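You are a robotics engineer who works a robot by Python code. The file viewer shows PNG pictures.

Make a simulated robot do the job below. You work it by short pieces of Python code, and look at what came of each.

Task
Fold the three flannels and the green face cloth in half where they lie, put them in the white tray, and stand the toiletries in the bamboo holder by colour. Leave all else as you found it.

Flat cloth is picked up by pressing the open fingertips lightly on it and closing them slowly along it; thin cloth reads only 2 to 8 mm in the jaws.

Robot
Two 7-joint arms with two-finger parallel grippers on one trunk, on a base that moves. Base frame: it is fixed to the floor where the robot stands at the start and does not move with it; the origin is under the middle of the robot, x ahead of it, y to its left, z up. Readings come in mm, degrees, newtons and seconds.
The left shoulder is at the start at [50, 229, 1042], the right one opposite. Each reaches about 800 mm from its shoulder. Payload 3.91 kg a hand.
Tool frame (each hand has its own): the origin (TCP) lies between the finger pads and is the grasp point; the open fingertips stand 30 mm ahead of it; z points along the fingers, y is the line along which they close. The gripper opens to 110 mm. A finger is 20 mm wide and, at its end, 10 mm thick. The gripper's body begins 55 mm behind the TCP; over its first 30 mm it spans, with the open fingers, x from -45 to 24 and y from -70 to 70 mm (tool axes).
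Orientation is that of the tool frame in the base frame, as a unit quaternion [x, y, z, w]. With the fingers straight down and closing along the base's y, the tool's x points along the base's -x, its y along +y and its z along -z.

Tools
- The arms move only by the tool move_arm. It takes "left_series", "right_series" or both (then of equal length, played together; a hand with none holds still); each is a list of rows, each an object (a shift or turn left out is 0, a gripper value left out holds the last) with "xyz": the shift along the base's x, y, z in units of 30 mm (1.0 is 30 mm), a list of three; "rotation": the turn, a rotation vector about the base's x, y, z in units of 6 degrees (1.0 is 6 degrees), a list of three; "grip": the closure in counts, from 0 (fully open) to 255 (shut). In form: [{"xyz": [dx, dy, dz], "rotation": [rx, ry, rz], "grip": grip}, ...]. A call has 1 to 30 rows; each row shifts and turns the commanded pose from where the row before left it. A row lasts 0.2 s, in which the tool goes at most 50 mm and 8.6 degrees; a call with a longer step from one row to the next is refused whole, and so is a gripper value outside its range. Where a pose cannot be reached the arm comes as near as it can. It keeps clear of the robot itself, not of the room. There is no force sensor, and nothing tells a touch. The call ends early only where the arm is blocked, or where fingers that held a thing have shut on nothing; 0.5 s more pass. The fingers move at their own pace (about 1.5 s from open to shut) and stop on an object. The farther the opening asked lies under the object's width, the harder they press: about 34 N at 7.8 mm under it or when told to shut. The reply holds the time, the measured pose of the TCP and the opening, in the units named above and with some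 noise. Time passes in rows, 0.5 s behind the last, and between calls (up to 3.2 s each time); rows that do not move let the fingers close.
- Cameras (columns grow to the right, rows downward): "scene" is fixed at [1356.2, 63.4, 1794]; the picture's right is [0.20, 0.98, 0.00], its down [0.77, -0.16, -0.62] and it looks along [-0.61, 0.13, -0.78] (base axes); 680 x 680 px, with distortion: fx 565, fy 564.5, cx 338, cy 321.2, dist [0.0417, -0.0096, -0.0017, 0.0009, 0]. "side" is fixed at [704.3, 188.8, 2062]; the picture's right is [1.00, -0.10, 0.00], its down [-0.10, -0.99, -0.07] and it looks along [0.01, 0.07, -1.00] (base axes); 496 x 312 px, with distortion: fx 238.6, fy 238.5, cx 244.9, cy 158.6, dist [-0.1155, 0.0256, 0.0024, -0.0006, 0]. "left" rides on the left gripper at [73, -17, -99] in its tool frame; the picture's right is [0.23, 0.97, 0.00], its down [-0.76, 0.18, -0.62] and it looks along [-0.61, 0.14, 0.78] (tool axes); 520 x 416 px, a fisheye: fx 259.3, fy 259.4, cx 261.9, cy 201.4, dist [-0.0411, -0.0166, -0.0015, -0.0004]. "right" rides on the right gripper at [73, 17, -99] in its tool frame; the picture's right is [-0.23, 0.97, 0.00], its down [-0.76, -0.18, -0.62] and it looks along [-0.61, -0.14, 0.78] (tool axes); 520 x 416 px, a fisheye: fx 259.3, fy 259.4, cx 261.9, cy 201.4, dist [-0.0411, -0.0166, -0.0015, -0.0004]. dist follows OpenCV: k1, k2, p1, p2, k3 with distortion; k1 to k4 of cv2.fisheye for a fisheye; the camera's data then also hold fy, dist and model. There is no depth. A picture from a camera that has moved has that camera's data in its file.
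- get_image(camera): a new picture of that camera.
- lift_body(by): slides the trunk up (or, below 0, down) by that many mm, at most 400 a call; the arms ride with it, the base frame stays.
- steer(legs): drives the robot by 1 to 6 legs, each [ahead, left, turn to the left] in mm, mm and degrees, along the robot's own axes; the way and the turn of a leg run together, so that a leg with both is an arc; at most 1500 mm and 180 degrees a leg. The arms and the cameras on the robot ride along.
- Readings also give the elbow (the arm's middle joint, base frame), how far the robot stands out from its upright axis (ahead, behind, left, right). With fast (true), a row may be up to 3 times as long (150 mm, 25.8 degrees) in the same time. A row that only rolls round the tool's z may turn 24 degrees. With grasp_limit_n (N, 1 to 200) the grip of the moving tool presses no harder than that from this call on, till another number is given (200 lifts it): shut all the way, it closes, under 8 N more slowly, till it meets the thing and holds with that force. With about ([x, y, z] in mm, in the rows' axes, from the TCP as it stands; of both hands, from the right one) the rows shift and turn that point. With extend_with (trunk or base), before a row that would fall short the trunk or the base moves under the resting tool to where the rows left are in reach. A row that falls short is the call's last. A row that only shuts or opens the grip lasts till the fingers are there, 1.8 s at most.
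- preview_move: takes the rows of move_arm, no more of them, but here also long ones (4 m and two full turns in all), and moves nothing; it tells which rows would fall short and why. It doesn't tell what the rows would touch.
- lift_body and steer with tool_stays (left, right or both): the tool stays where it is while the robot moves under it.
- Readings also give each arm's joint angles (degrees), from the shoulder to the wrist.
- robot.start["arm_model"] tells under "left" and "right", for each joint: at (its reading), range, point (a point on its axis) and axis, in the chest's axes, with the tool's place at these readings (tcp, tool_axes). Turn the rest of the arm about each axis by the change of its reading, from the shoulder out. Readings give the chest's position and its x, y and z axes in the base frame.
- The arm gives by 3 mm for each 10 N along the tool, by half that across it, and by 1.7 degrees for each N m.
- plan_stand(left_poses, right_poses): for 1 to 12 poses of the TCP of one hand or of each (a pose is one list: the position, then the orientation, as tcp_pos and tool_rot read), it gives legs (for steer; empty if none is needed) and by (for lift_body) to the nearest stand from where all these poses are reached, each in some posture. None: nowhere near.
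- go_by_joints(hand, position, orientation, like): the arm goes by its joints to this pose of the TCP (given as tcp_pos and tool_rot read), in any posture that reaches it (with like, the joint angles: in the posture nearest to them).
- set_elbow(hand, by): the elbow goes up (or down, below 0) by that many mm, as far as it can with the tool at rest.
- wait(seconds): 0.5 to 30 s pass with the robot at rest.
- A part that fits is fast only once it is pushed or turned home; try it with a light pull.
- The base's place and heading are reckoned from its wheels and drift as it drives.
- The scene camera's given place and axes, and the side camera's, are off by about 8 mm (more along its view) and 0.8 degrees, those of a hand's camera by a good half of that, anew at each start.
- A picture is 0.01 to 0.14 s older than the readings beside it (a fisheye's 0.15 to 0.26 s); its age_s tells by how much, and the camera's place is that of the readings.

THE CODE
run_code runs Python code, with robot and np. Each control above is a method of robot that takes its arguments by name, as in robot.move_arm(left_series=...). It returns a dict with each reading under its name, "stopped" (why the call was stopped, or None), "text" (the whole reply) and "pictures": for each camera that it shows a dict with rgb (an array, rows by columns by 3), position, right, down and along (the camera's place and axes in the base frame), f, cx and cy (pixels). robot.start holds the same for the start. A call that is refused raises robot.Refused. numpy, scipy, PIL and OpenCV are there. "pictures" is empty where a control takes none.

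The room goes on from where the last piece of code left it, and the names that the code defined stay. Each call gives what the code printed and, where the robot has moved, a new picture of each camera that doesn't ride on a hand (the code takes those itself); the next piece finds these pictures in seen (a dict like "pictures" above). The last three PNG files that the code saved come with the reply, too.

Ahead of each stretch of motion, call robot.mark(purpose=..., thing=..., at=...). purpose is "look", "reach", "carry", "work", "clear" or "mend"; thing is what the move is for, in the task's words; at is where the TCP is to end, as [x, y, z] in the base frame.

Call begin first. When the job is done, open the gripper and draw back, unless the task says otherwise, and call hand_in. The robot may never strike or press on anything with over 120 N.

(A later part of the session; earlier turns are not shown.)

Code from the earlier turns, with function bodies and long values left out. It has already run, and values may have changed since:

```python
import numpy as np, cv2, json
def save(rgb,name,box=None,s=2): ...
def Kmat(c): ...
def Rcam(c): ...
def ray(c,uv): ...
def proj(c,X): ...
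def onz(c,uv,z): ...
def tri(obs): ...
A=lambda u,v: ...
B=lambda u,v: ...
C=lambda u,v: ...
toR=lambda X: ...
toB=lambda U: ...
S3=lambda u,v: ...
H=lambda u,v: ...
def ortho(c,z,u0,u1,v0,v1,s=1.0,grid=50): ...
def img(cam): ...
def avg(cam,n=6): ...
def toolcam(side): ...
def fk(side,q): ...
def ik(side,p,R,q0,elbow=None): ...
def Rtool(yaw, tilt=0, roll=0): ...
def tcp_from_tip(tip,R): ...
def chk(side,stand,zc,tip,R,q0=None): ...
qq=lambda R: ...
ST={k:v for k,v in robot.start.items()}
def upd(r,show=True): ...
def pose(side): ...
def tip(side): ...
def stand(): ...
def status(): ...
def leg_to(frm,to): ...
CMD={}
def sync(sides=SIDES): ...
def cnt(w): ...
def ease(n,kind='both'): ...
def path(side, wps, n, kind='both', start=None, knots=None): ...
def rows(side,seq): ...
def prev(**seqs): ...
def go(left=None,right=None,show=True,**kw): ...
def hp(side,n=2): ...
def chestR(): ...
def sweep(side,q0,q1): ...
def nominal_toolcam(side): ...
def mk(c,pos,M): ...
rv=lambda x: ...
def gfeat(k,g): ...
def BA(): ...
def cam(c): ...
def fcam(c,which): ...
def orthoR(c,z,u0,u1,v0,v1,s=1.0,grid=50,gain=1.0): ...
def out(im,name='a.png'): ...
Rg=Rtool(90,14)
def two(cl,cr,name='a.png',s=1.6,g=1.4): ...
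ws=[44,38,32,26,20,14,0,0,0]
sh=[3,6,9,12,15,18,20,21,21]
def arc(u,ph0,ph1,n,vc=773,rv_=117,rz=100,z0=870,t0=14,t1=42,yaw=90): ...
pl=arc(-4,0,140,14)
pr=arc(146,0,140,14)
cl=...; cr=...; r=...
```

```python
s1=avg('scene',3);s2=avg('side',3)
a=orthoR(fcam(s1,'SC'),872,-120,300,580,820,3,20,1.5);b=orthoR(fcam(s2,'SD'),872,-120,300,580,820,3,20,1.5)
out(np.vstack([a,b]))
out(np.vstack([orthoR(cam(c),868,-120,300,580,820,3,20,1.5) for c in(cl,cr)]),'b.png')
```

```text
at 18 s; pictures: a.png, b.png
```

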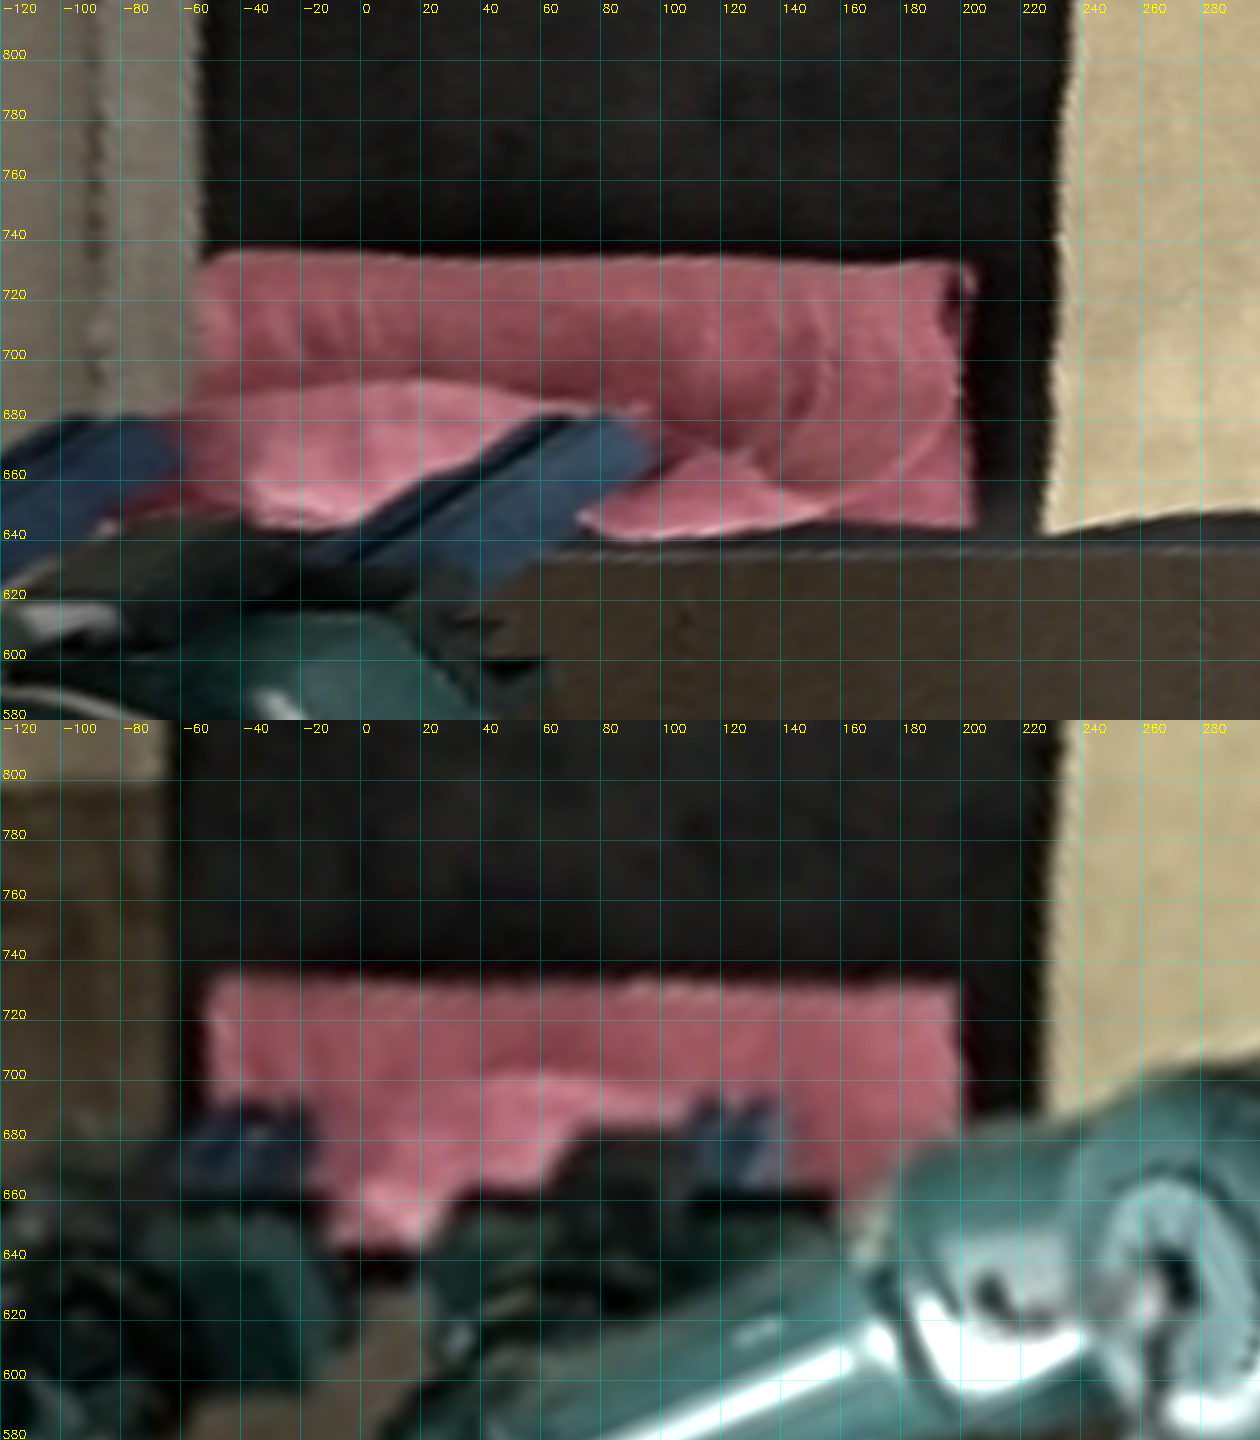

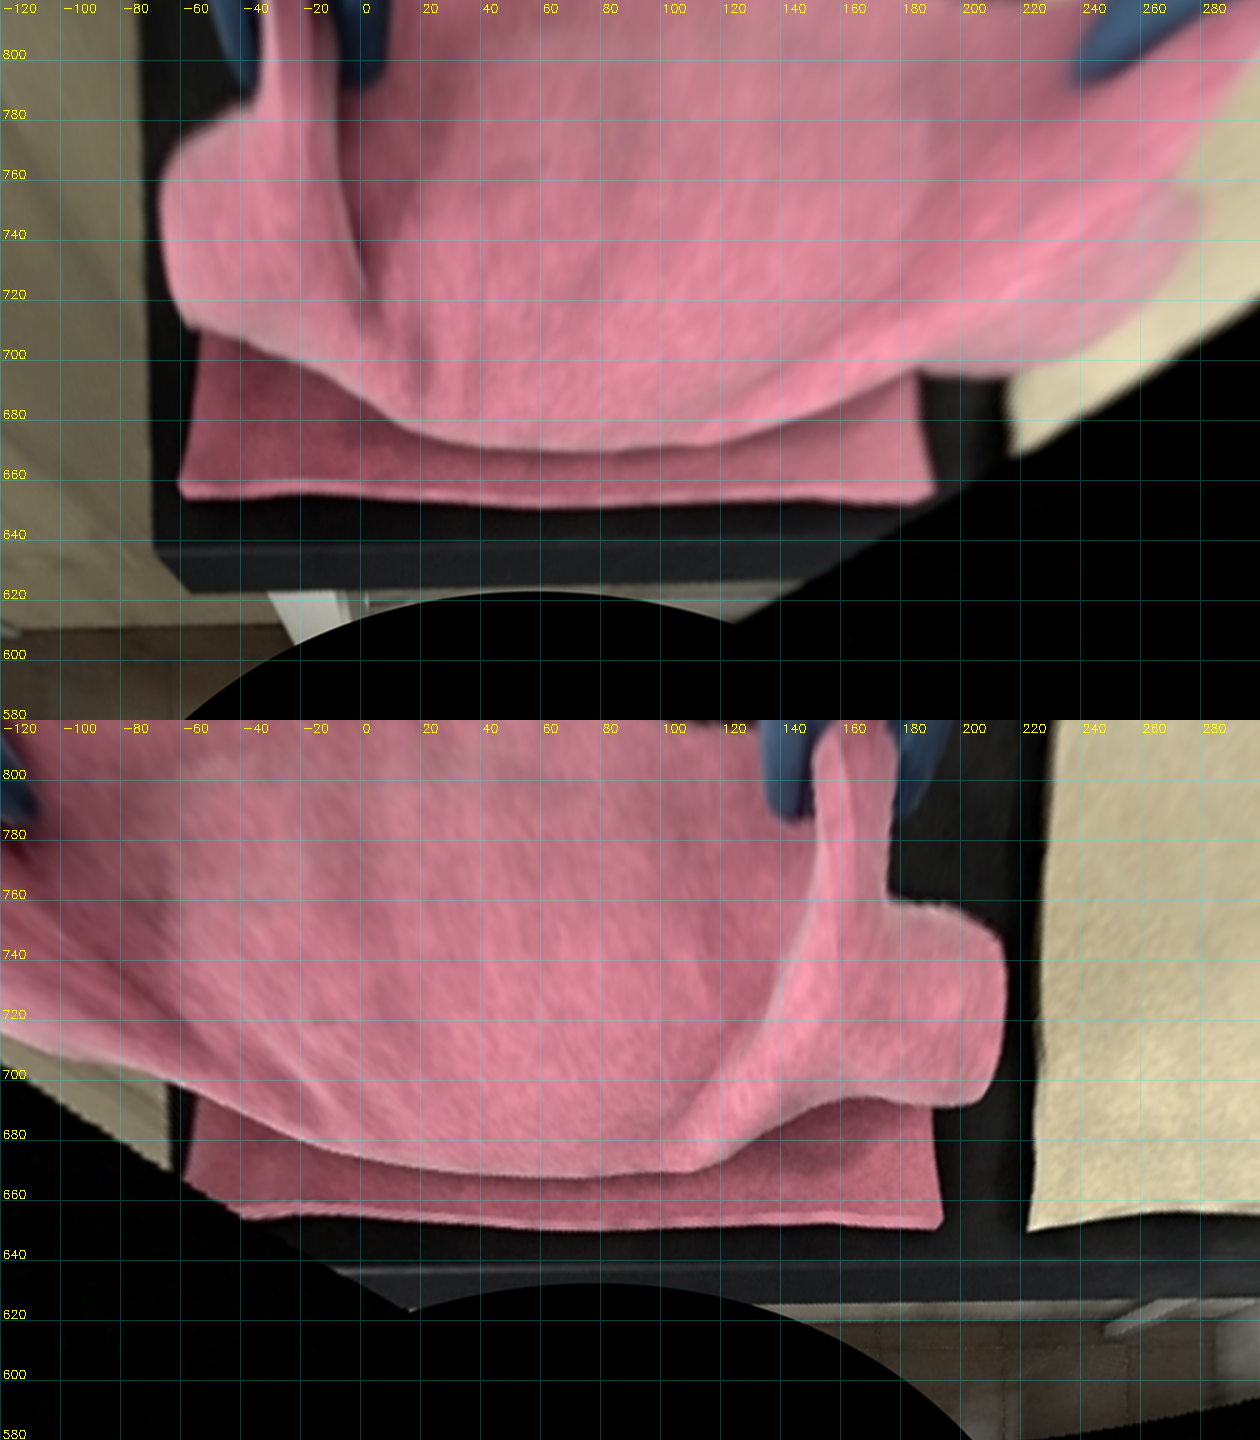

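```python
from scipy.linalg import solve_banded
def sim(traj,Lg=12,L=250,N=41,th=4.5,mu=0.5,stiff=4,v0=652,release=None,tend=None,grip_off=9,x=None):
    # traj: list of (t, v_tip, z_tip(above cloth top), net rotation deg). node 0 = near edge, last = held edge
    h=L/(N-1);dt=1e-3;g=9810.;Bq=g*Lg**3
    if x is None: x=np.c_[v0+h*np.arange(N),np.zeros(N)]
    x=x.copy();v=np.zeros_like(x);tr=np.array(traj,float);tend=tend or tr[-1,0]+0.5
    snaps=[];I,J=np.triu_indices(N,3);ng=3
    for k in range(int(tend/dt)):
        t=k*dt;held=release is None or t<release
        w=np.ones(N);Bn=np.ones(N-2)*Bq
        if held:
            w[-ng:]=0;s=h*np.arange(N-2,0,-1);Bn=Bn*(1+stiff*np.clip(1-s/70,0,1))
        e=np.diff(x,axis=0);ang=np.arctan2(e[:,1],e[:,0]);da=(np.diff(ang)+np.pi)%(2*np.pi)-np.pi
        M=Bn*da/h;n=np.c_[-e[:,1],e[:,0]]/h**2;F=np.zeros_like(x)
        F[2:]-=M[:,None]*n[1:];F[1:-1]+=M[:,None]*(n[1:]+n[:-1]);F[:-2]-=M[:,None]*n[:-1]
        a=F/h;a[:,1]-=g
        v=(v+dt*a)*(1-4*dt);p=x+dt*v
        if held:
            pv,pz,rot=[np.interp(t,tr[:,0],tr[:,i]) for i in(1,2,3)];d=np.array([np.cos(np.radians(rot)),np.sin(np.radians(rot))])
            p[-ng:]=np.array([pv,pz])+d*(grip_off-h*np.arange(ng-1,-1,-1))[:,None]
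        for it in range(2):
            e=np.diff(p,axis=0);l=np.linalg.norm(e,axis=1);u=e/l[:,None]
            ab=np.zeros((3,N-1));ab[1]=w[:-1]+w[1:]+1e-6;off=-w[1:-1]*(u[1:]*u[:-1]).sum(1);ab[0,1:]=off;ab[2,:-1]=off
            lam=solve_banded((1,1),ab,l-h);dp=np.zeros_like(p);dp[:-1]+=lam[:,None]*u;dp[1:]-=lam[:,None]*u;p+=w[:,None]*dp
            # self contact: node against the polyline further down the strip
            D=p[J]-p[I];m=np.where((D**2).sum(1)<(h*1.05)**2)[0]
            done=set()
            for q in m:
                i,j=I[q],J[q]
                if j in done or j-i<4: continue
                tt=u[min(i,N-2)];nn=np.array([-tt[1],tt[0]]);dd=(p[j]-p[i])@nn
                if abs((p[j]-p[i])@tt)>h*.55 or abs(dd)>=th: continue
                done.add(j);sg=np.sign((x[j]-x[i])@nn);pen=th-sg*dd
                rel=((p[j]-x[j])-(p[i]-x[i]))@tt;c=sg*nn*pen-tt*np.clip(rel,-mu*pen,mu*pen)
                wi=0 if p[i,1]<0.05 else w[i];ws=wi+w[j]
                if ws>0: p[j]+=c*w[j]/ws;p[i]-=c*wi/ws
            pen=np.maximum(-p[:,1],0)*w;p[:,1]+=pen;p[:,0]-=np.clip(p[:,0]-x[:,0],-1.0*pen,1.0*pen)
        v=(p-x)/dt;x=p
        if k%250==0: snaps.append(x.copy())
    snaps.append(x.copy());return snaps
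def draw(snapsets,name='a.png'):
    ims=[]
    for sn in snapsets:
        im=np.full((300,900,3),255,np.uint8)
        for i,x in enumerate(sn):
            col=(255,0,0) if i==len(sn)-1 else (180-int(150*i/len(sn)),)*2+(255,)
            cv2.polylines(im,[np.c_[(x[:,0]-600)*2.6,290-x[:,1]*2.6].astype(np.int32)],False,col,2 if i==len(sn)-1 else 1)
        for v_ in range(600,950,50): cv2.putText(im,str(v_),(int((v_-600)*2.6),12),0,.4,(0,0,0));cv2.line(im,(int((v_-600)*2.6),15),(int((v_-600)*2.6),25),(0,0,0))
        ims.append(im)
    out(np.vstack(ims),name)
tr=[(0,893,0,0)]+[(0.2*(i+1),e[0][1]+3,e[0][2]-870,28*(140*t)/180) for i,(e,t) in enumerate(zip(arc(0,0,140,14),ease(14)))]
import time;t0=time.time();SS=[]
for Lg,st in((9,4),(12,4),(12,15),(16,4)):
    sn=sim(tr,Lg=Lg,stiff=st);SS.append(sn);x=sn[-1];print(Lg,st,'near',x[0].round(0),'fold',x[:,0].max().round(0),'front of curl',x[25:,0].min().round(0),time.time()-t0)
draw(SS)
```

```text
9 4 near [654.   0.] fold 764.0 front of curl 681.0 1.0138888359069824
12 4 near [654.   0.] fold 758.0 front of curl 677.0 1.9604308605194092
12 15 near [653.   0.] fold 752.0 front of curl 671.0 2.950636148452759
16 4 near [653.   0.] fold 749.0 front of curl 670.0 3.825546979904175
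at 18 s; pictures: a.png
```

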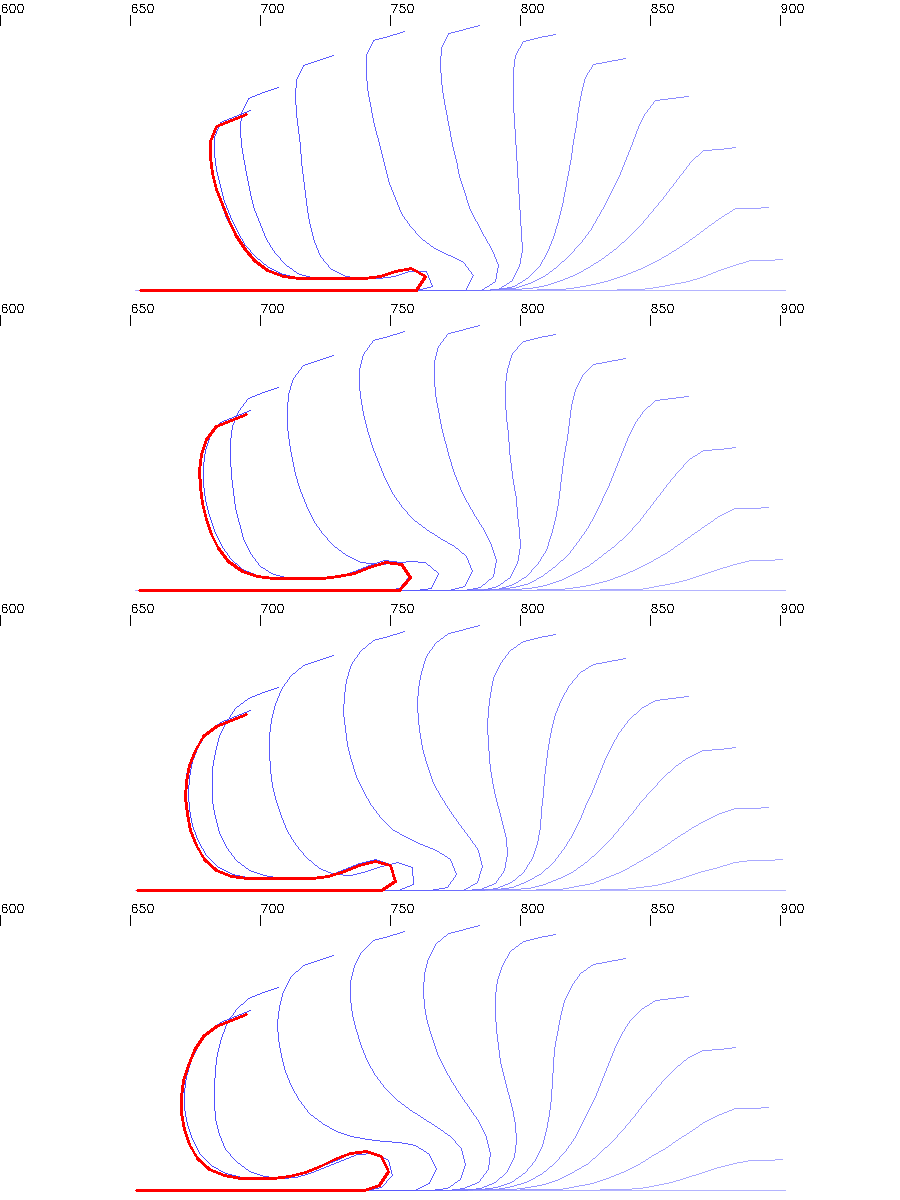

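```python
SS=[]
for Lg,st in((10,120),(13,50)):
    sn=sim(tr,Lg=Lg,stiff=st);x=sn[-1];print(Lg,st,'fold',x[:,0].max().round(0),'curl',x[25:,0].min().round(0))
    for vp,zp,rot in((712,35,60),(705,35,60),(720,30,40)):
        t2=[(0,686,64,22),(0.6,760,85,22),(1.2,840,85,22),(1.8,790,80,40),(2.4,750,60,rot*.85),(3.0,vp,zp,rot),(3.4,vp,zp,rot)]
        s1_=sim(t2,Lg=Lg,stiff=st,x=x,tend=3.4);xa=s1_[-1]
        s2_=sim([(0,0,0,0),(1,0,0,0)],Lg=Lg,x=xa,release=-1,tend=1.2);xb=s2_[-1]
        print('  ',vp,zp,rot,'fold',xa[:,0].max().round(0),'curl',xa[25:,0].min().round(0),'-> near',xb[0].round(0),'fold',xb[:,0].max().round(0),'edge',xb[-1].round(0))
        SS.append(s1_[5::2]+[xa,xb])
draw(SS)
```

```text
10 120 fold 742.0 curl 658.0
   712 35 60 fold 787.0 curl 707.0 -> near [655.   0.] fold 786.0 edge [673.   4.]
   705 35 60 fold 784.0 curl 700.0 -> near [656.   0.] fold 784.0 edge [666.   4.]
   720 30 40 fold 768.0 curl 689.0 -> near [655.   0.] fold 768.0 edge [728.   9.]
13 50 fold 742.0 curl 659.0
   712 35 60 fold 786.0 curl 707.0 -> near [655.   0.] fold 786.0 edge [675.   4.]
   705 35 60 fold 782.0 curl 700.0 -> near [655.   0.] fold 783.0 edge [668.   4.]
   720 30 40 fold 767.0 curl 688.0 -> near [656.   0.] fold 767.0 edge [724.   9.]
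at 18 s; pictures: a.png
```

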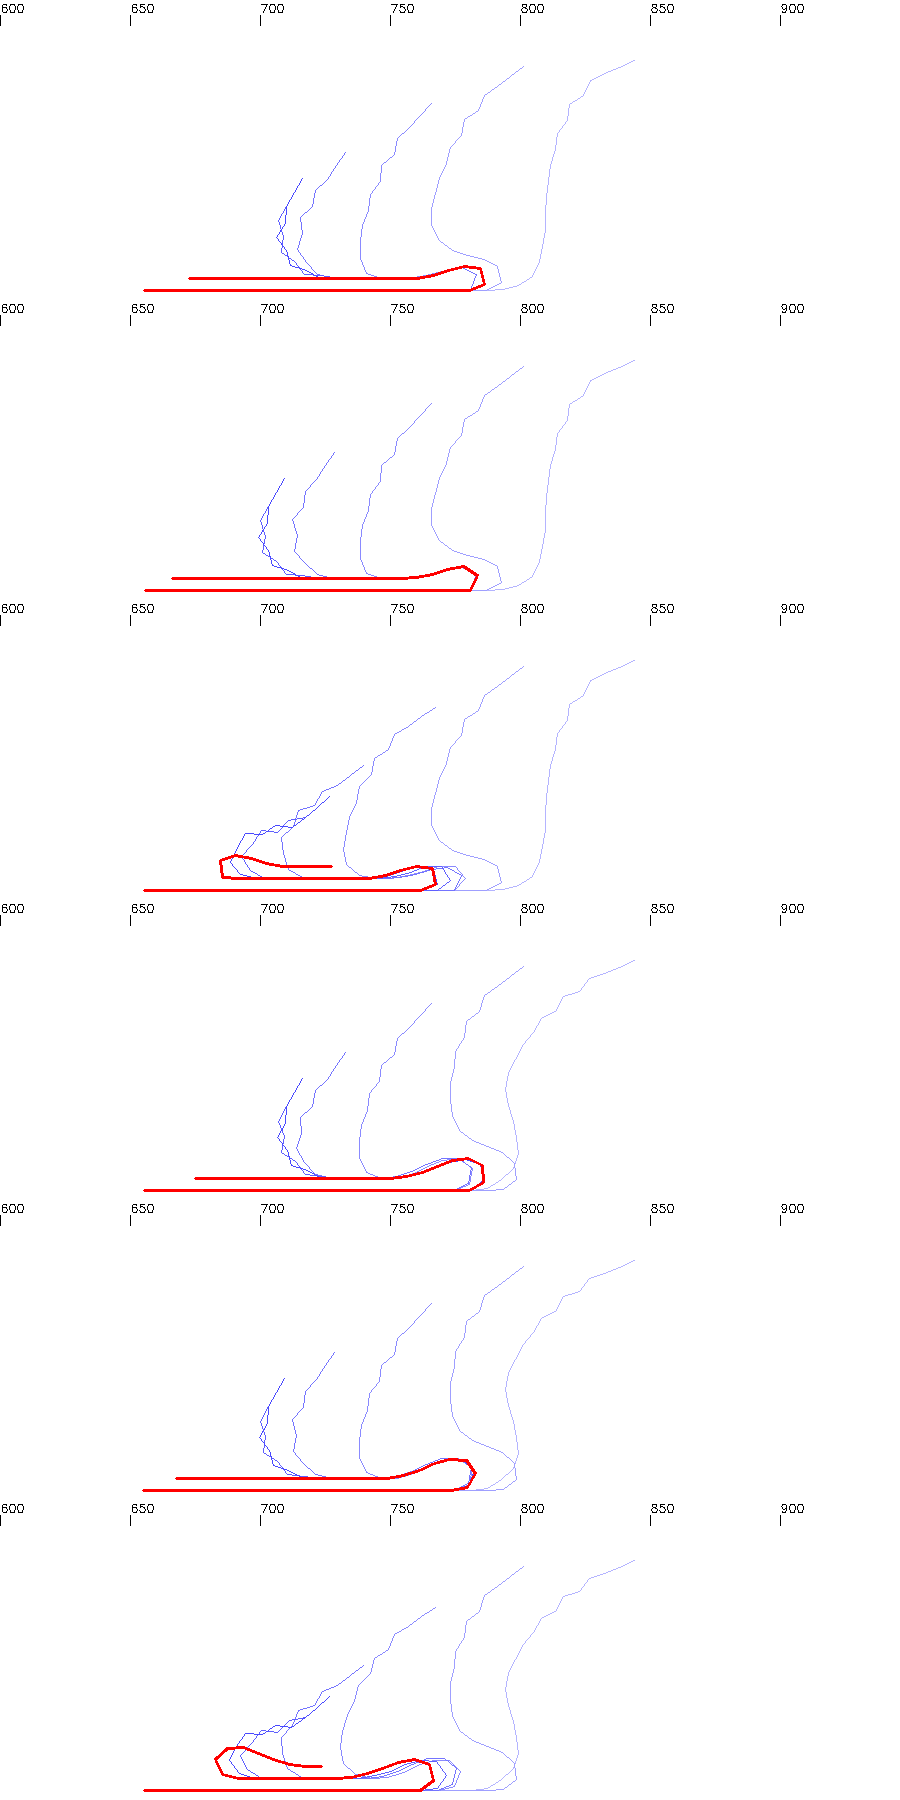

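```python
def rec(u):
    a=path('left',[((u,765,955),Rtool(90,36)),((u,840,955),Rtool(90,36))],7,start=((u,)+tuple(CMD['left'][0][1:]),CMD['left'][1]))
    b=path('left',[((u,795,952),Rtool(90,52)),((u,755,935),Rtool(90,66)),((u,722,914),Rtool(90,77))],11,start=a[-1][:2])
    return a+b
pl,pr=rec(-4),rec(146)
ext=lambda u,s:path('left',[((u,695,910),Rtool(90,78))],3,start=s[-1][:2])
r=prev(left=pl+ext(-4,pl),right=pr+ext(146,pr))
s=stand()
for side,sq in(('left',pl+ext(-4,pl)),('right',pr+ext(146,pr))):
    q=np.array(ST[side+'_joint angles'])
    for e in sq[::4]:
        q,er,m,el=chk(side,s[:3],s[3],e[0],e[1],q);print(side,np.round(e[0]),q.round(0),round(er,1),round(m),el.round(0))
```

```text
left_series 21 max step 30.5 4.5
right_series 21 max step 30.5 4.5
every row is in reach
left [ -4. 695. 939.] [ 104.   29. -109.  136.   56.  -86.  113.] 0.0 8 [324. 362.  62.]
left [ -4. 806. 955.] [  98.   32. -100.  116.   57.  -80.   91.] 0.0 28 [322. 375.  33.]
left [ -4. 826. 955.] [ 94.  32. -99. 114.  49. -80.  90.] 0.0 30 [324. 375.  18.]
left [ -4. 776. 946.] [  89.   31. -107.  130.   21.  -94.  108.] 0.0 14 [327. 370. -11.]
left [ -4. 727. 918.] [ 31.  31. -77. 133. -37. -94.  75.] 0.1 11 [ 195.  371. -235.]
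left [ -4. 695. 910.] [ -3.  21. -56. 134. -57. -72.  59.] 0.0 10 [  48.  324. -296.]
right [146. 695. 939.] [ 107.   26. -111.  134. -123.   82.  -67.] 0.0 10 [ 327. -348.   76.]
right [146. 806. 955.] [ 102.   28. -104.  113. -121.   75.  -89.] 0.0 31 [ 328. -357.   52.]
right [146. 826. 955.] [ 101.   27. -106.  112. -127.   74.  -87.] 0.0 32 [ 330. -354.   48.]
right [146. 776. 946.] [ 107.   20. -124.  128. -151.   83.  -56.] 0.0 13 [ 337. -320.   78.]
right [146. 727. 918.] [ 109.   -7. -146.  132. -158.  104.  -21.] 0.1 1 [ 346. -181.   82.]
right [146. 695. 910.] [ 102.  -10. -147.  133. -158.  115.  -18.] 0.1 0 [ 349. -162.   49.]
at 18 s; pictures: scene, side
```

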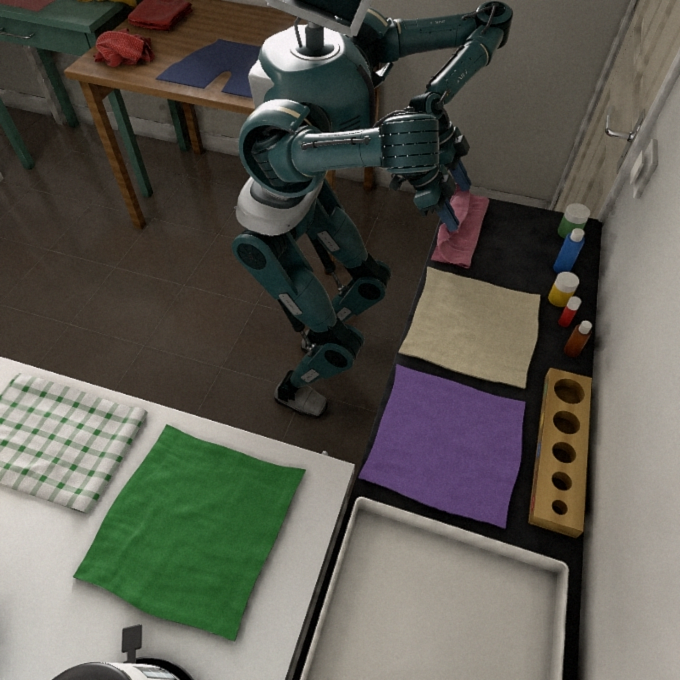

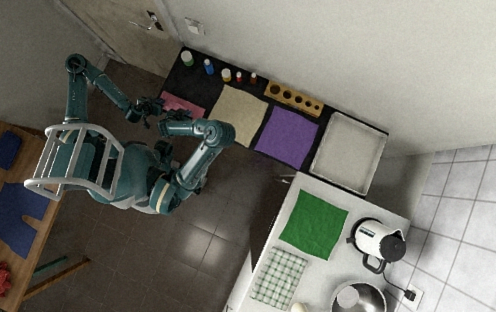

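```python
robot.mark(purpose='mend',thing='pink flannel',at=toB(tcp_from_tip((146,840,955),Rtool(90,36))).tolist())
r=go(left=pl[:7],right=pr[:7])
def look(box=(380,130,620,330),ob=(-120,300,600,920),z=872,hands=True):
    global cl,cr,s1,s2
    s1=avg('scene',2);s2=avg('side',2)
    save(np.clip(s1['rgb']*1.3,0,255),'b.png',box,1000/(box[2]-box[0]))
    k=700/(ob[1]-ob[0])
    out(np.hstack([orthoR(fcam(s1,'SC'),z,*ob,k,25,1.4),orthoR(fcam(s2,'SD'),z,*ob,k,25,1.4)]),'c.png')
    if hands:
        cl,cr=hp('left'),hp('right');two(cl,cr)
look()
```

```text
t 20.1 stand [  68.2  296.7   88.5 1140.2] out [550.0, 300.0, 430.0, 380.0]
  left tip [ -4.5 839.6 954.7] yaw/roll/tilt [90.1  0.2 35.8] w 5.2 q [100, 30, -103, 108, 60, -75, 86] el [-289.  631. 1185.]
  right tip [145.9 840.  955.2] yaw/roll/tilt [90.   0.1 36.2] w 5.0 q [118, 19, -125, 106, -110, 56, -86] el [ 392.  606. 1271.]
   left meas-cmd [-0.5 -0.4 -0.3] [-0.2  0.2  0.1]
   right meas-cmd [-0.1  0.   0.2] [0.2 0.1 0. ]
at 20 s; pictures: scene, side, b.png, c.png, a.png
```

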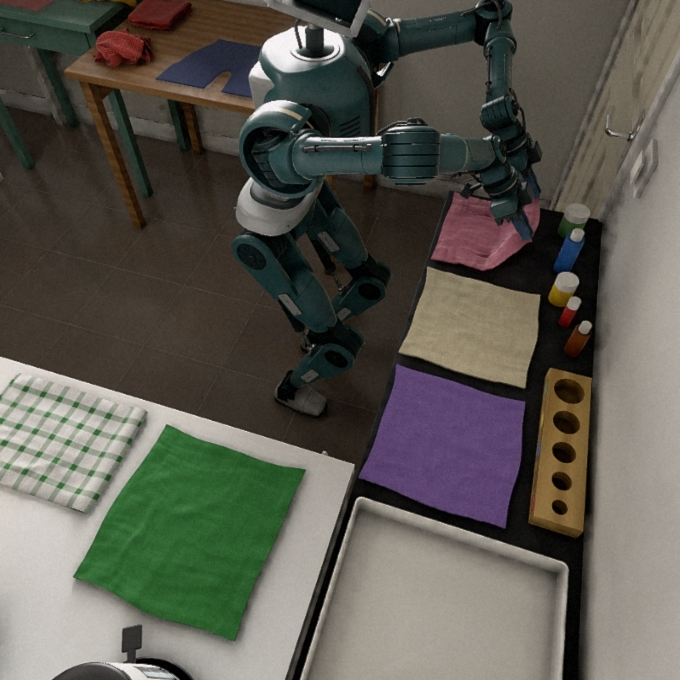

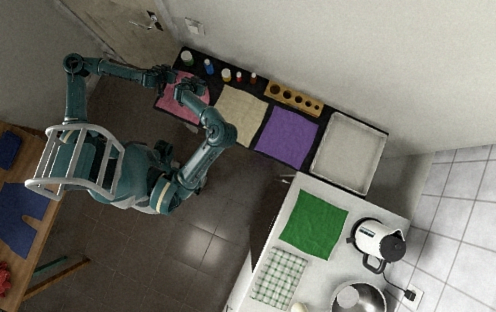

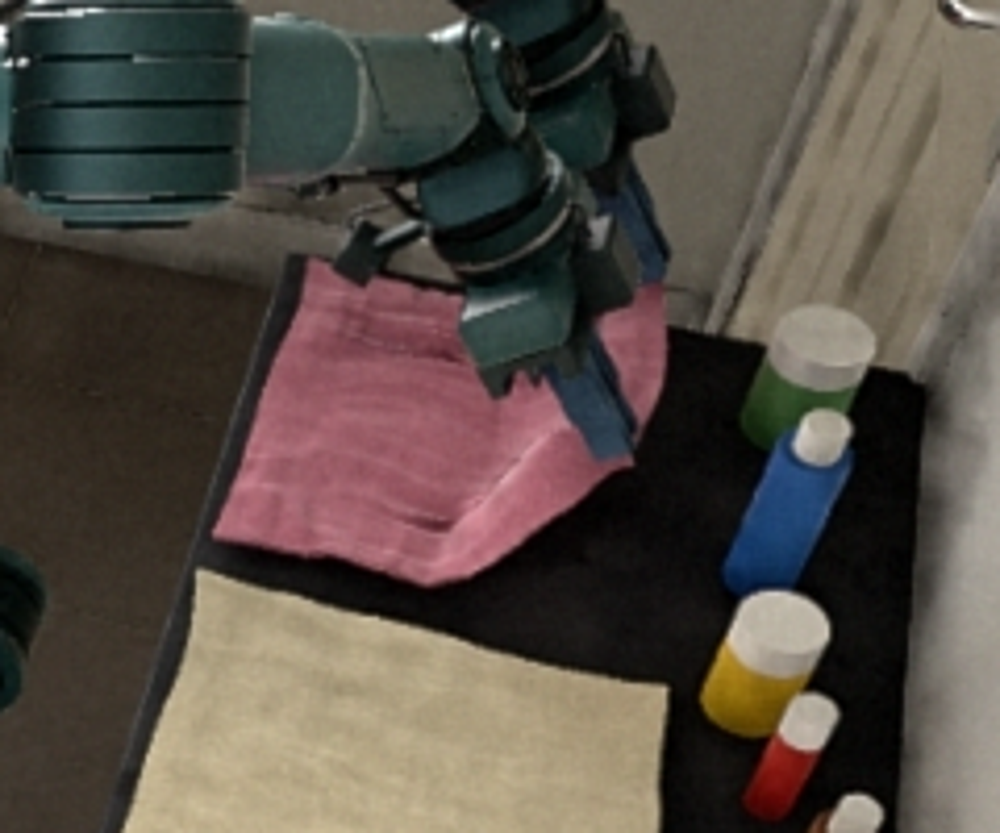

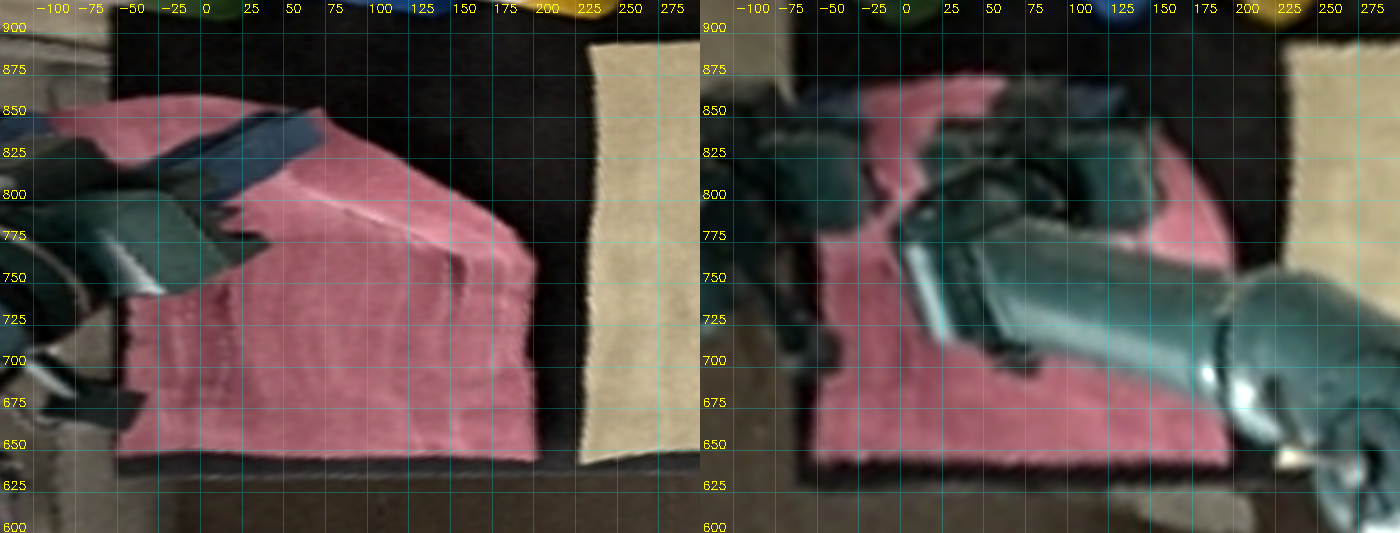

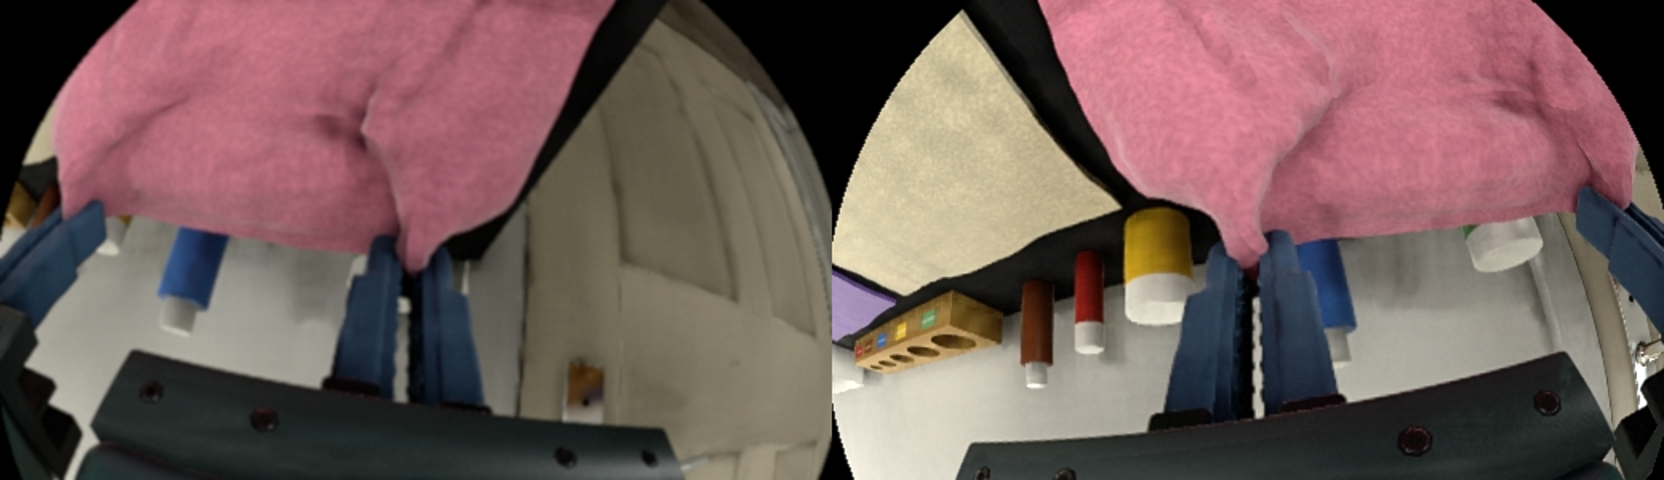

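```python
def over(u,side): return path(side,[((u,800,952),Rtool(90,54)),((u,762,938),Rtool(90,68)),((u,728,920),Rtool(90,78))],10)
robot.mark(purpose='work',thing='pink flannel',at=toB(tcp_from_tip((146,710,915),Rtool(90,78))).tolist())
pl,pr=over(-4,'left'),over(146,'right')
r=prev(left=pl,right=pr)
if 'every row' in r['text']:
    r=go(left=pl,right=pr);look()
```

```text
left_series 10 max step 20.1 5.1
right_series 10 max step 20.1 5.1
every row is in reach
t 22.6 stand [  68.1  296.3   88.5 1141.7] out [430.0, 300.0, 380.0, 300.0]
  left tip [ -4.4 727.6 919.1] yaw/roll/tilt [90.   0.1 77.9] w 5.2 q [84, 19, -128, 132, -6, -115, 123] el [-238.  650. 1096.]
  right tip [146.4 727.9 920.2] yaw/roll/tilt [90.1  0.  77.9] w 4.8 q [104, -3, -144, 131, -164, 109, -26] el [ 281.  645. 1201.]
   left meas-cmd [-0.4 -0.4 -0.9] [-0.1  0.1  0. ]
   right meas-cmd [ 0.4 -0.1  0.2] [-0.1  0.   0.1]
at 23 s; pictures: scene, side, b.png, c.png, a.png
```

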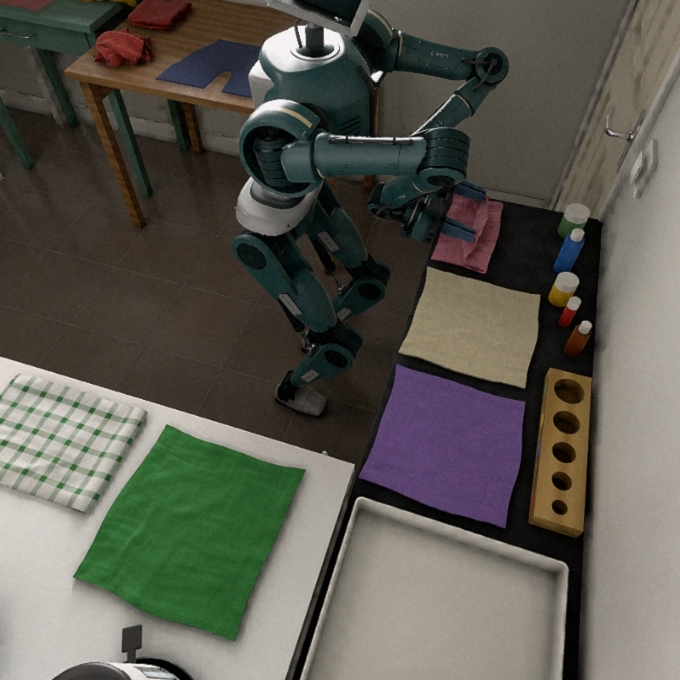

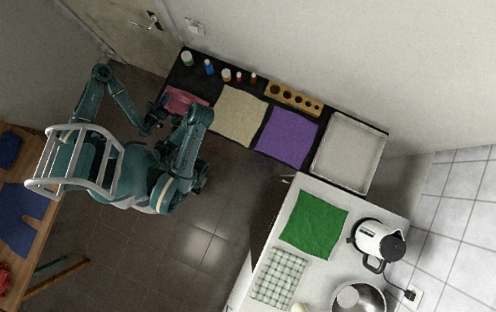

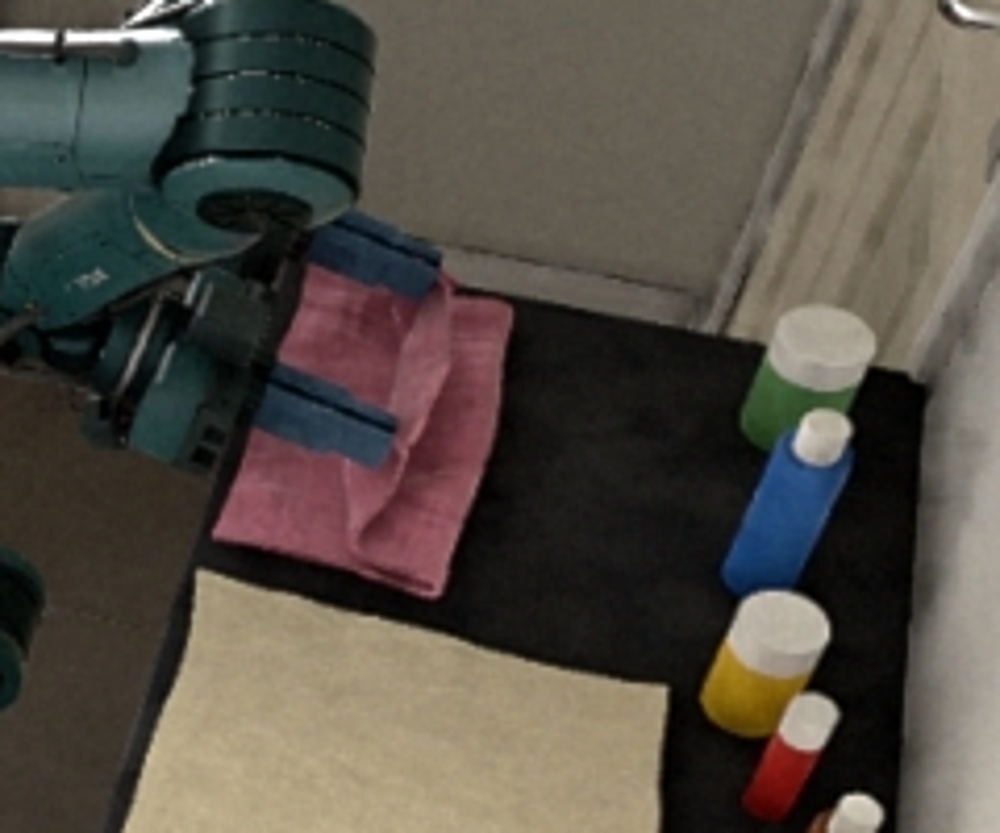

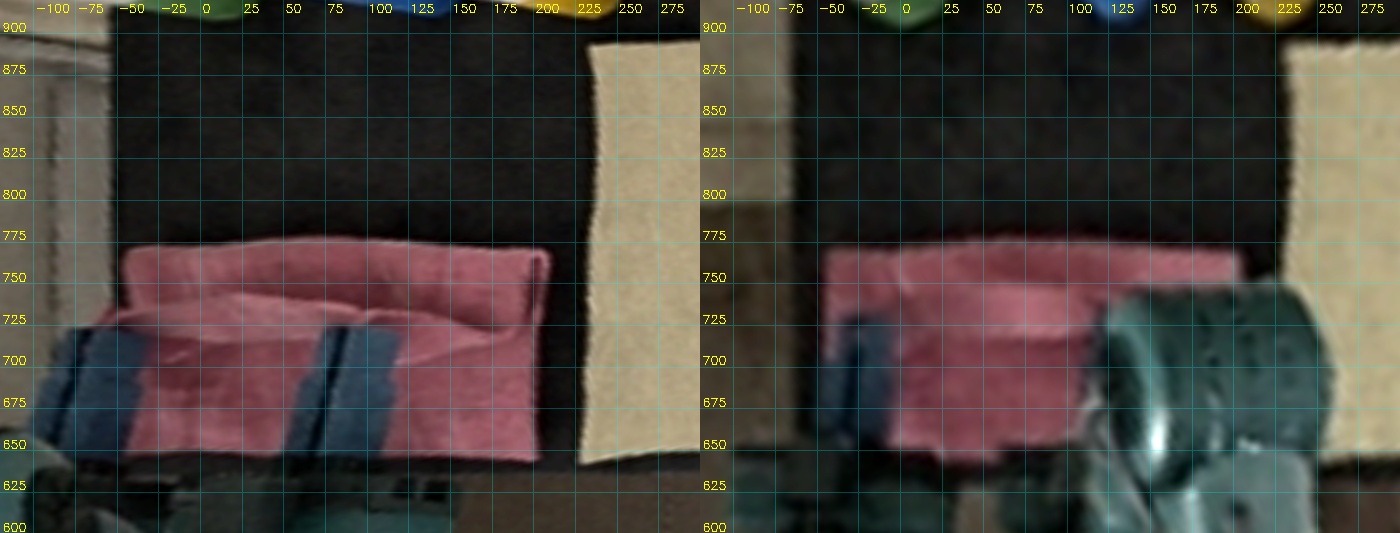

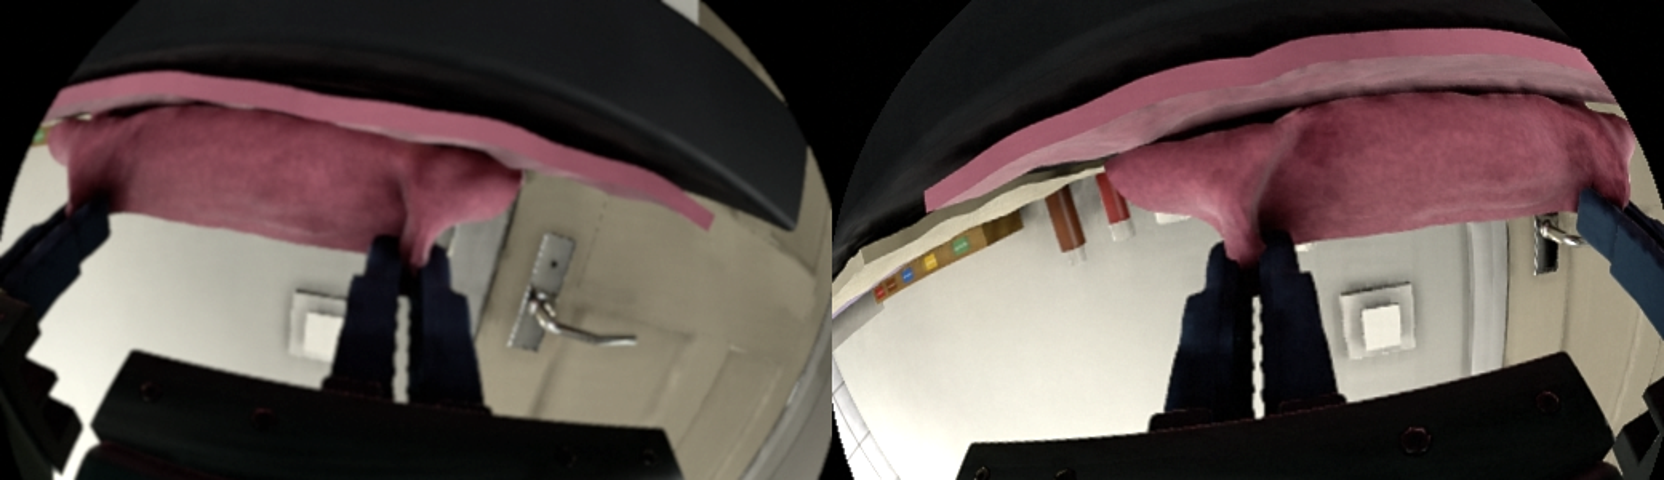

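```python
def fin(u,side): return path(side,[((u,700,903),Rtool(90,80))],4)
pl,pr=fin(-4,'left'),fin(146,'right')
r=prev(left=pl,right=pr)
if 'every row' in r['text']:
    r=go(left=pl,right=pr);look()
```

```text
left_series 4 max step 11.0 0.7
right_series 4 max step 11.0 0.7
right hand would fall short: row 4 (row 4: joint 3, 5, 6 at its end (1 is at the shoulder); short by 8.0 mm and 1.0 degrees; another posture of the arm reaches the last pose; with extend_with the robot looks for a place from which the rows are in reach)
at 23 s; pictures: scene, side
```

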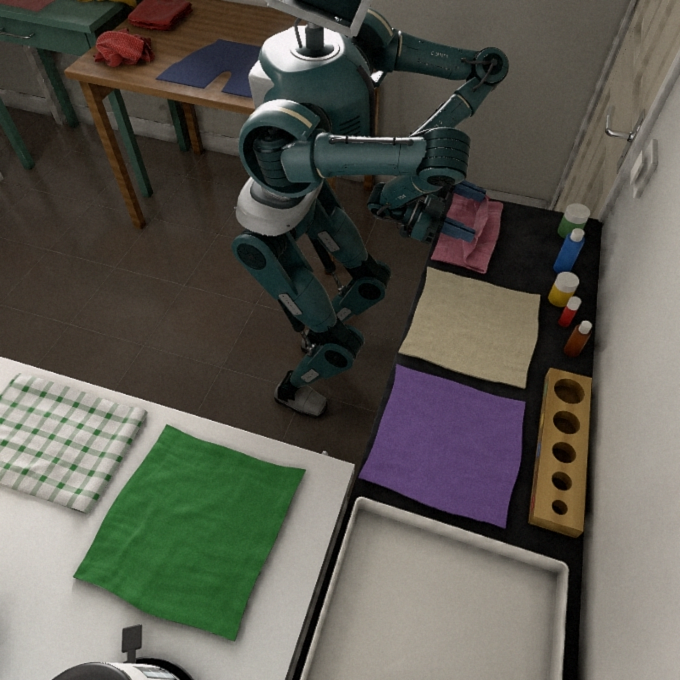

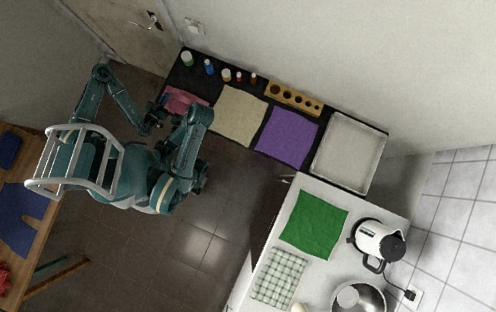

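```python
for t in(78,77,76):
    def fin(u,side): return path(side,[((u,701,904),Rtool(90,t))],4)
    pl,pr=fin(-4,'left'),fin(146,'right')
    r=prev(left=pl,right=pr)
    if 'every row' in r['text']: break
print(t)
if 'every row' in r['text']:
    r=go(left=pl,right=pr);look()
```

```text
left_series 4 max step 10.3 0.0
right_series 4 max step 10.3 0.0
every row is in reach
78
t 23.9 stand [  68.1  296.5   88.5 1141.7] out [420.0, 300.0, 410.0, 300.0]
  left tip [ -4.4 701.2 903.3] yaw/roll/tilt [90.1  0.2 77.6] w 5.2 q [64, 26, -117, 133, -25, -115, 106] el [-271.  611. 1010.]
  right tip [146.4 700.9 904.1] yaw/roll/tilt [90.1 -0.1 77.8] w 4.8 q [101, -8, -147, 132, -161, 114, -21] el [ 253.  645. 1182.]
   left meas-cmd [-0.4  0.2 -0.7] [-0.4  0.2  0.1]
   right meas-cmd [ 0.4 -0.1  0.1] [-0.2 -0.1  0.1]
at 24 s; pictures: scene, side, b.png, c.png, a.png
```

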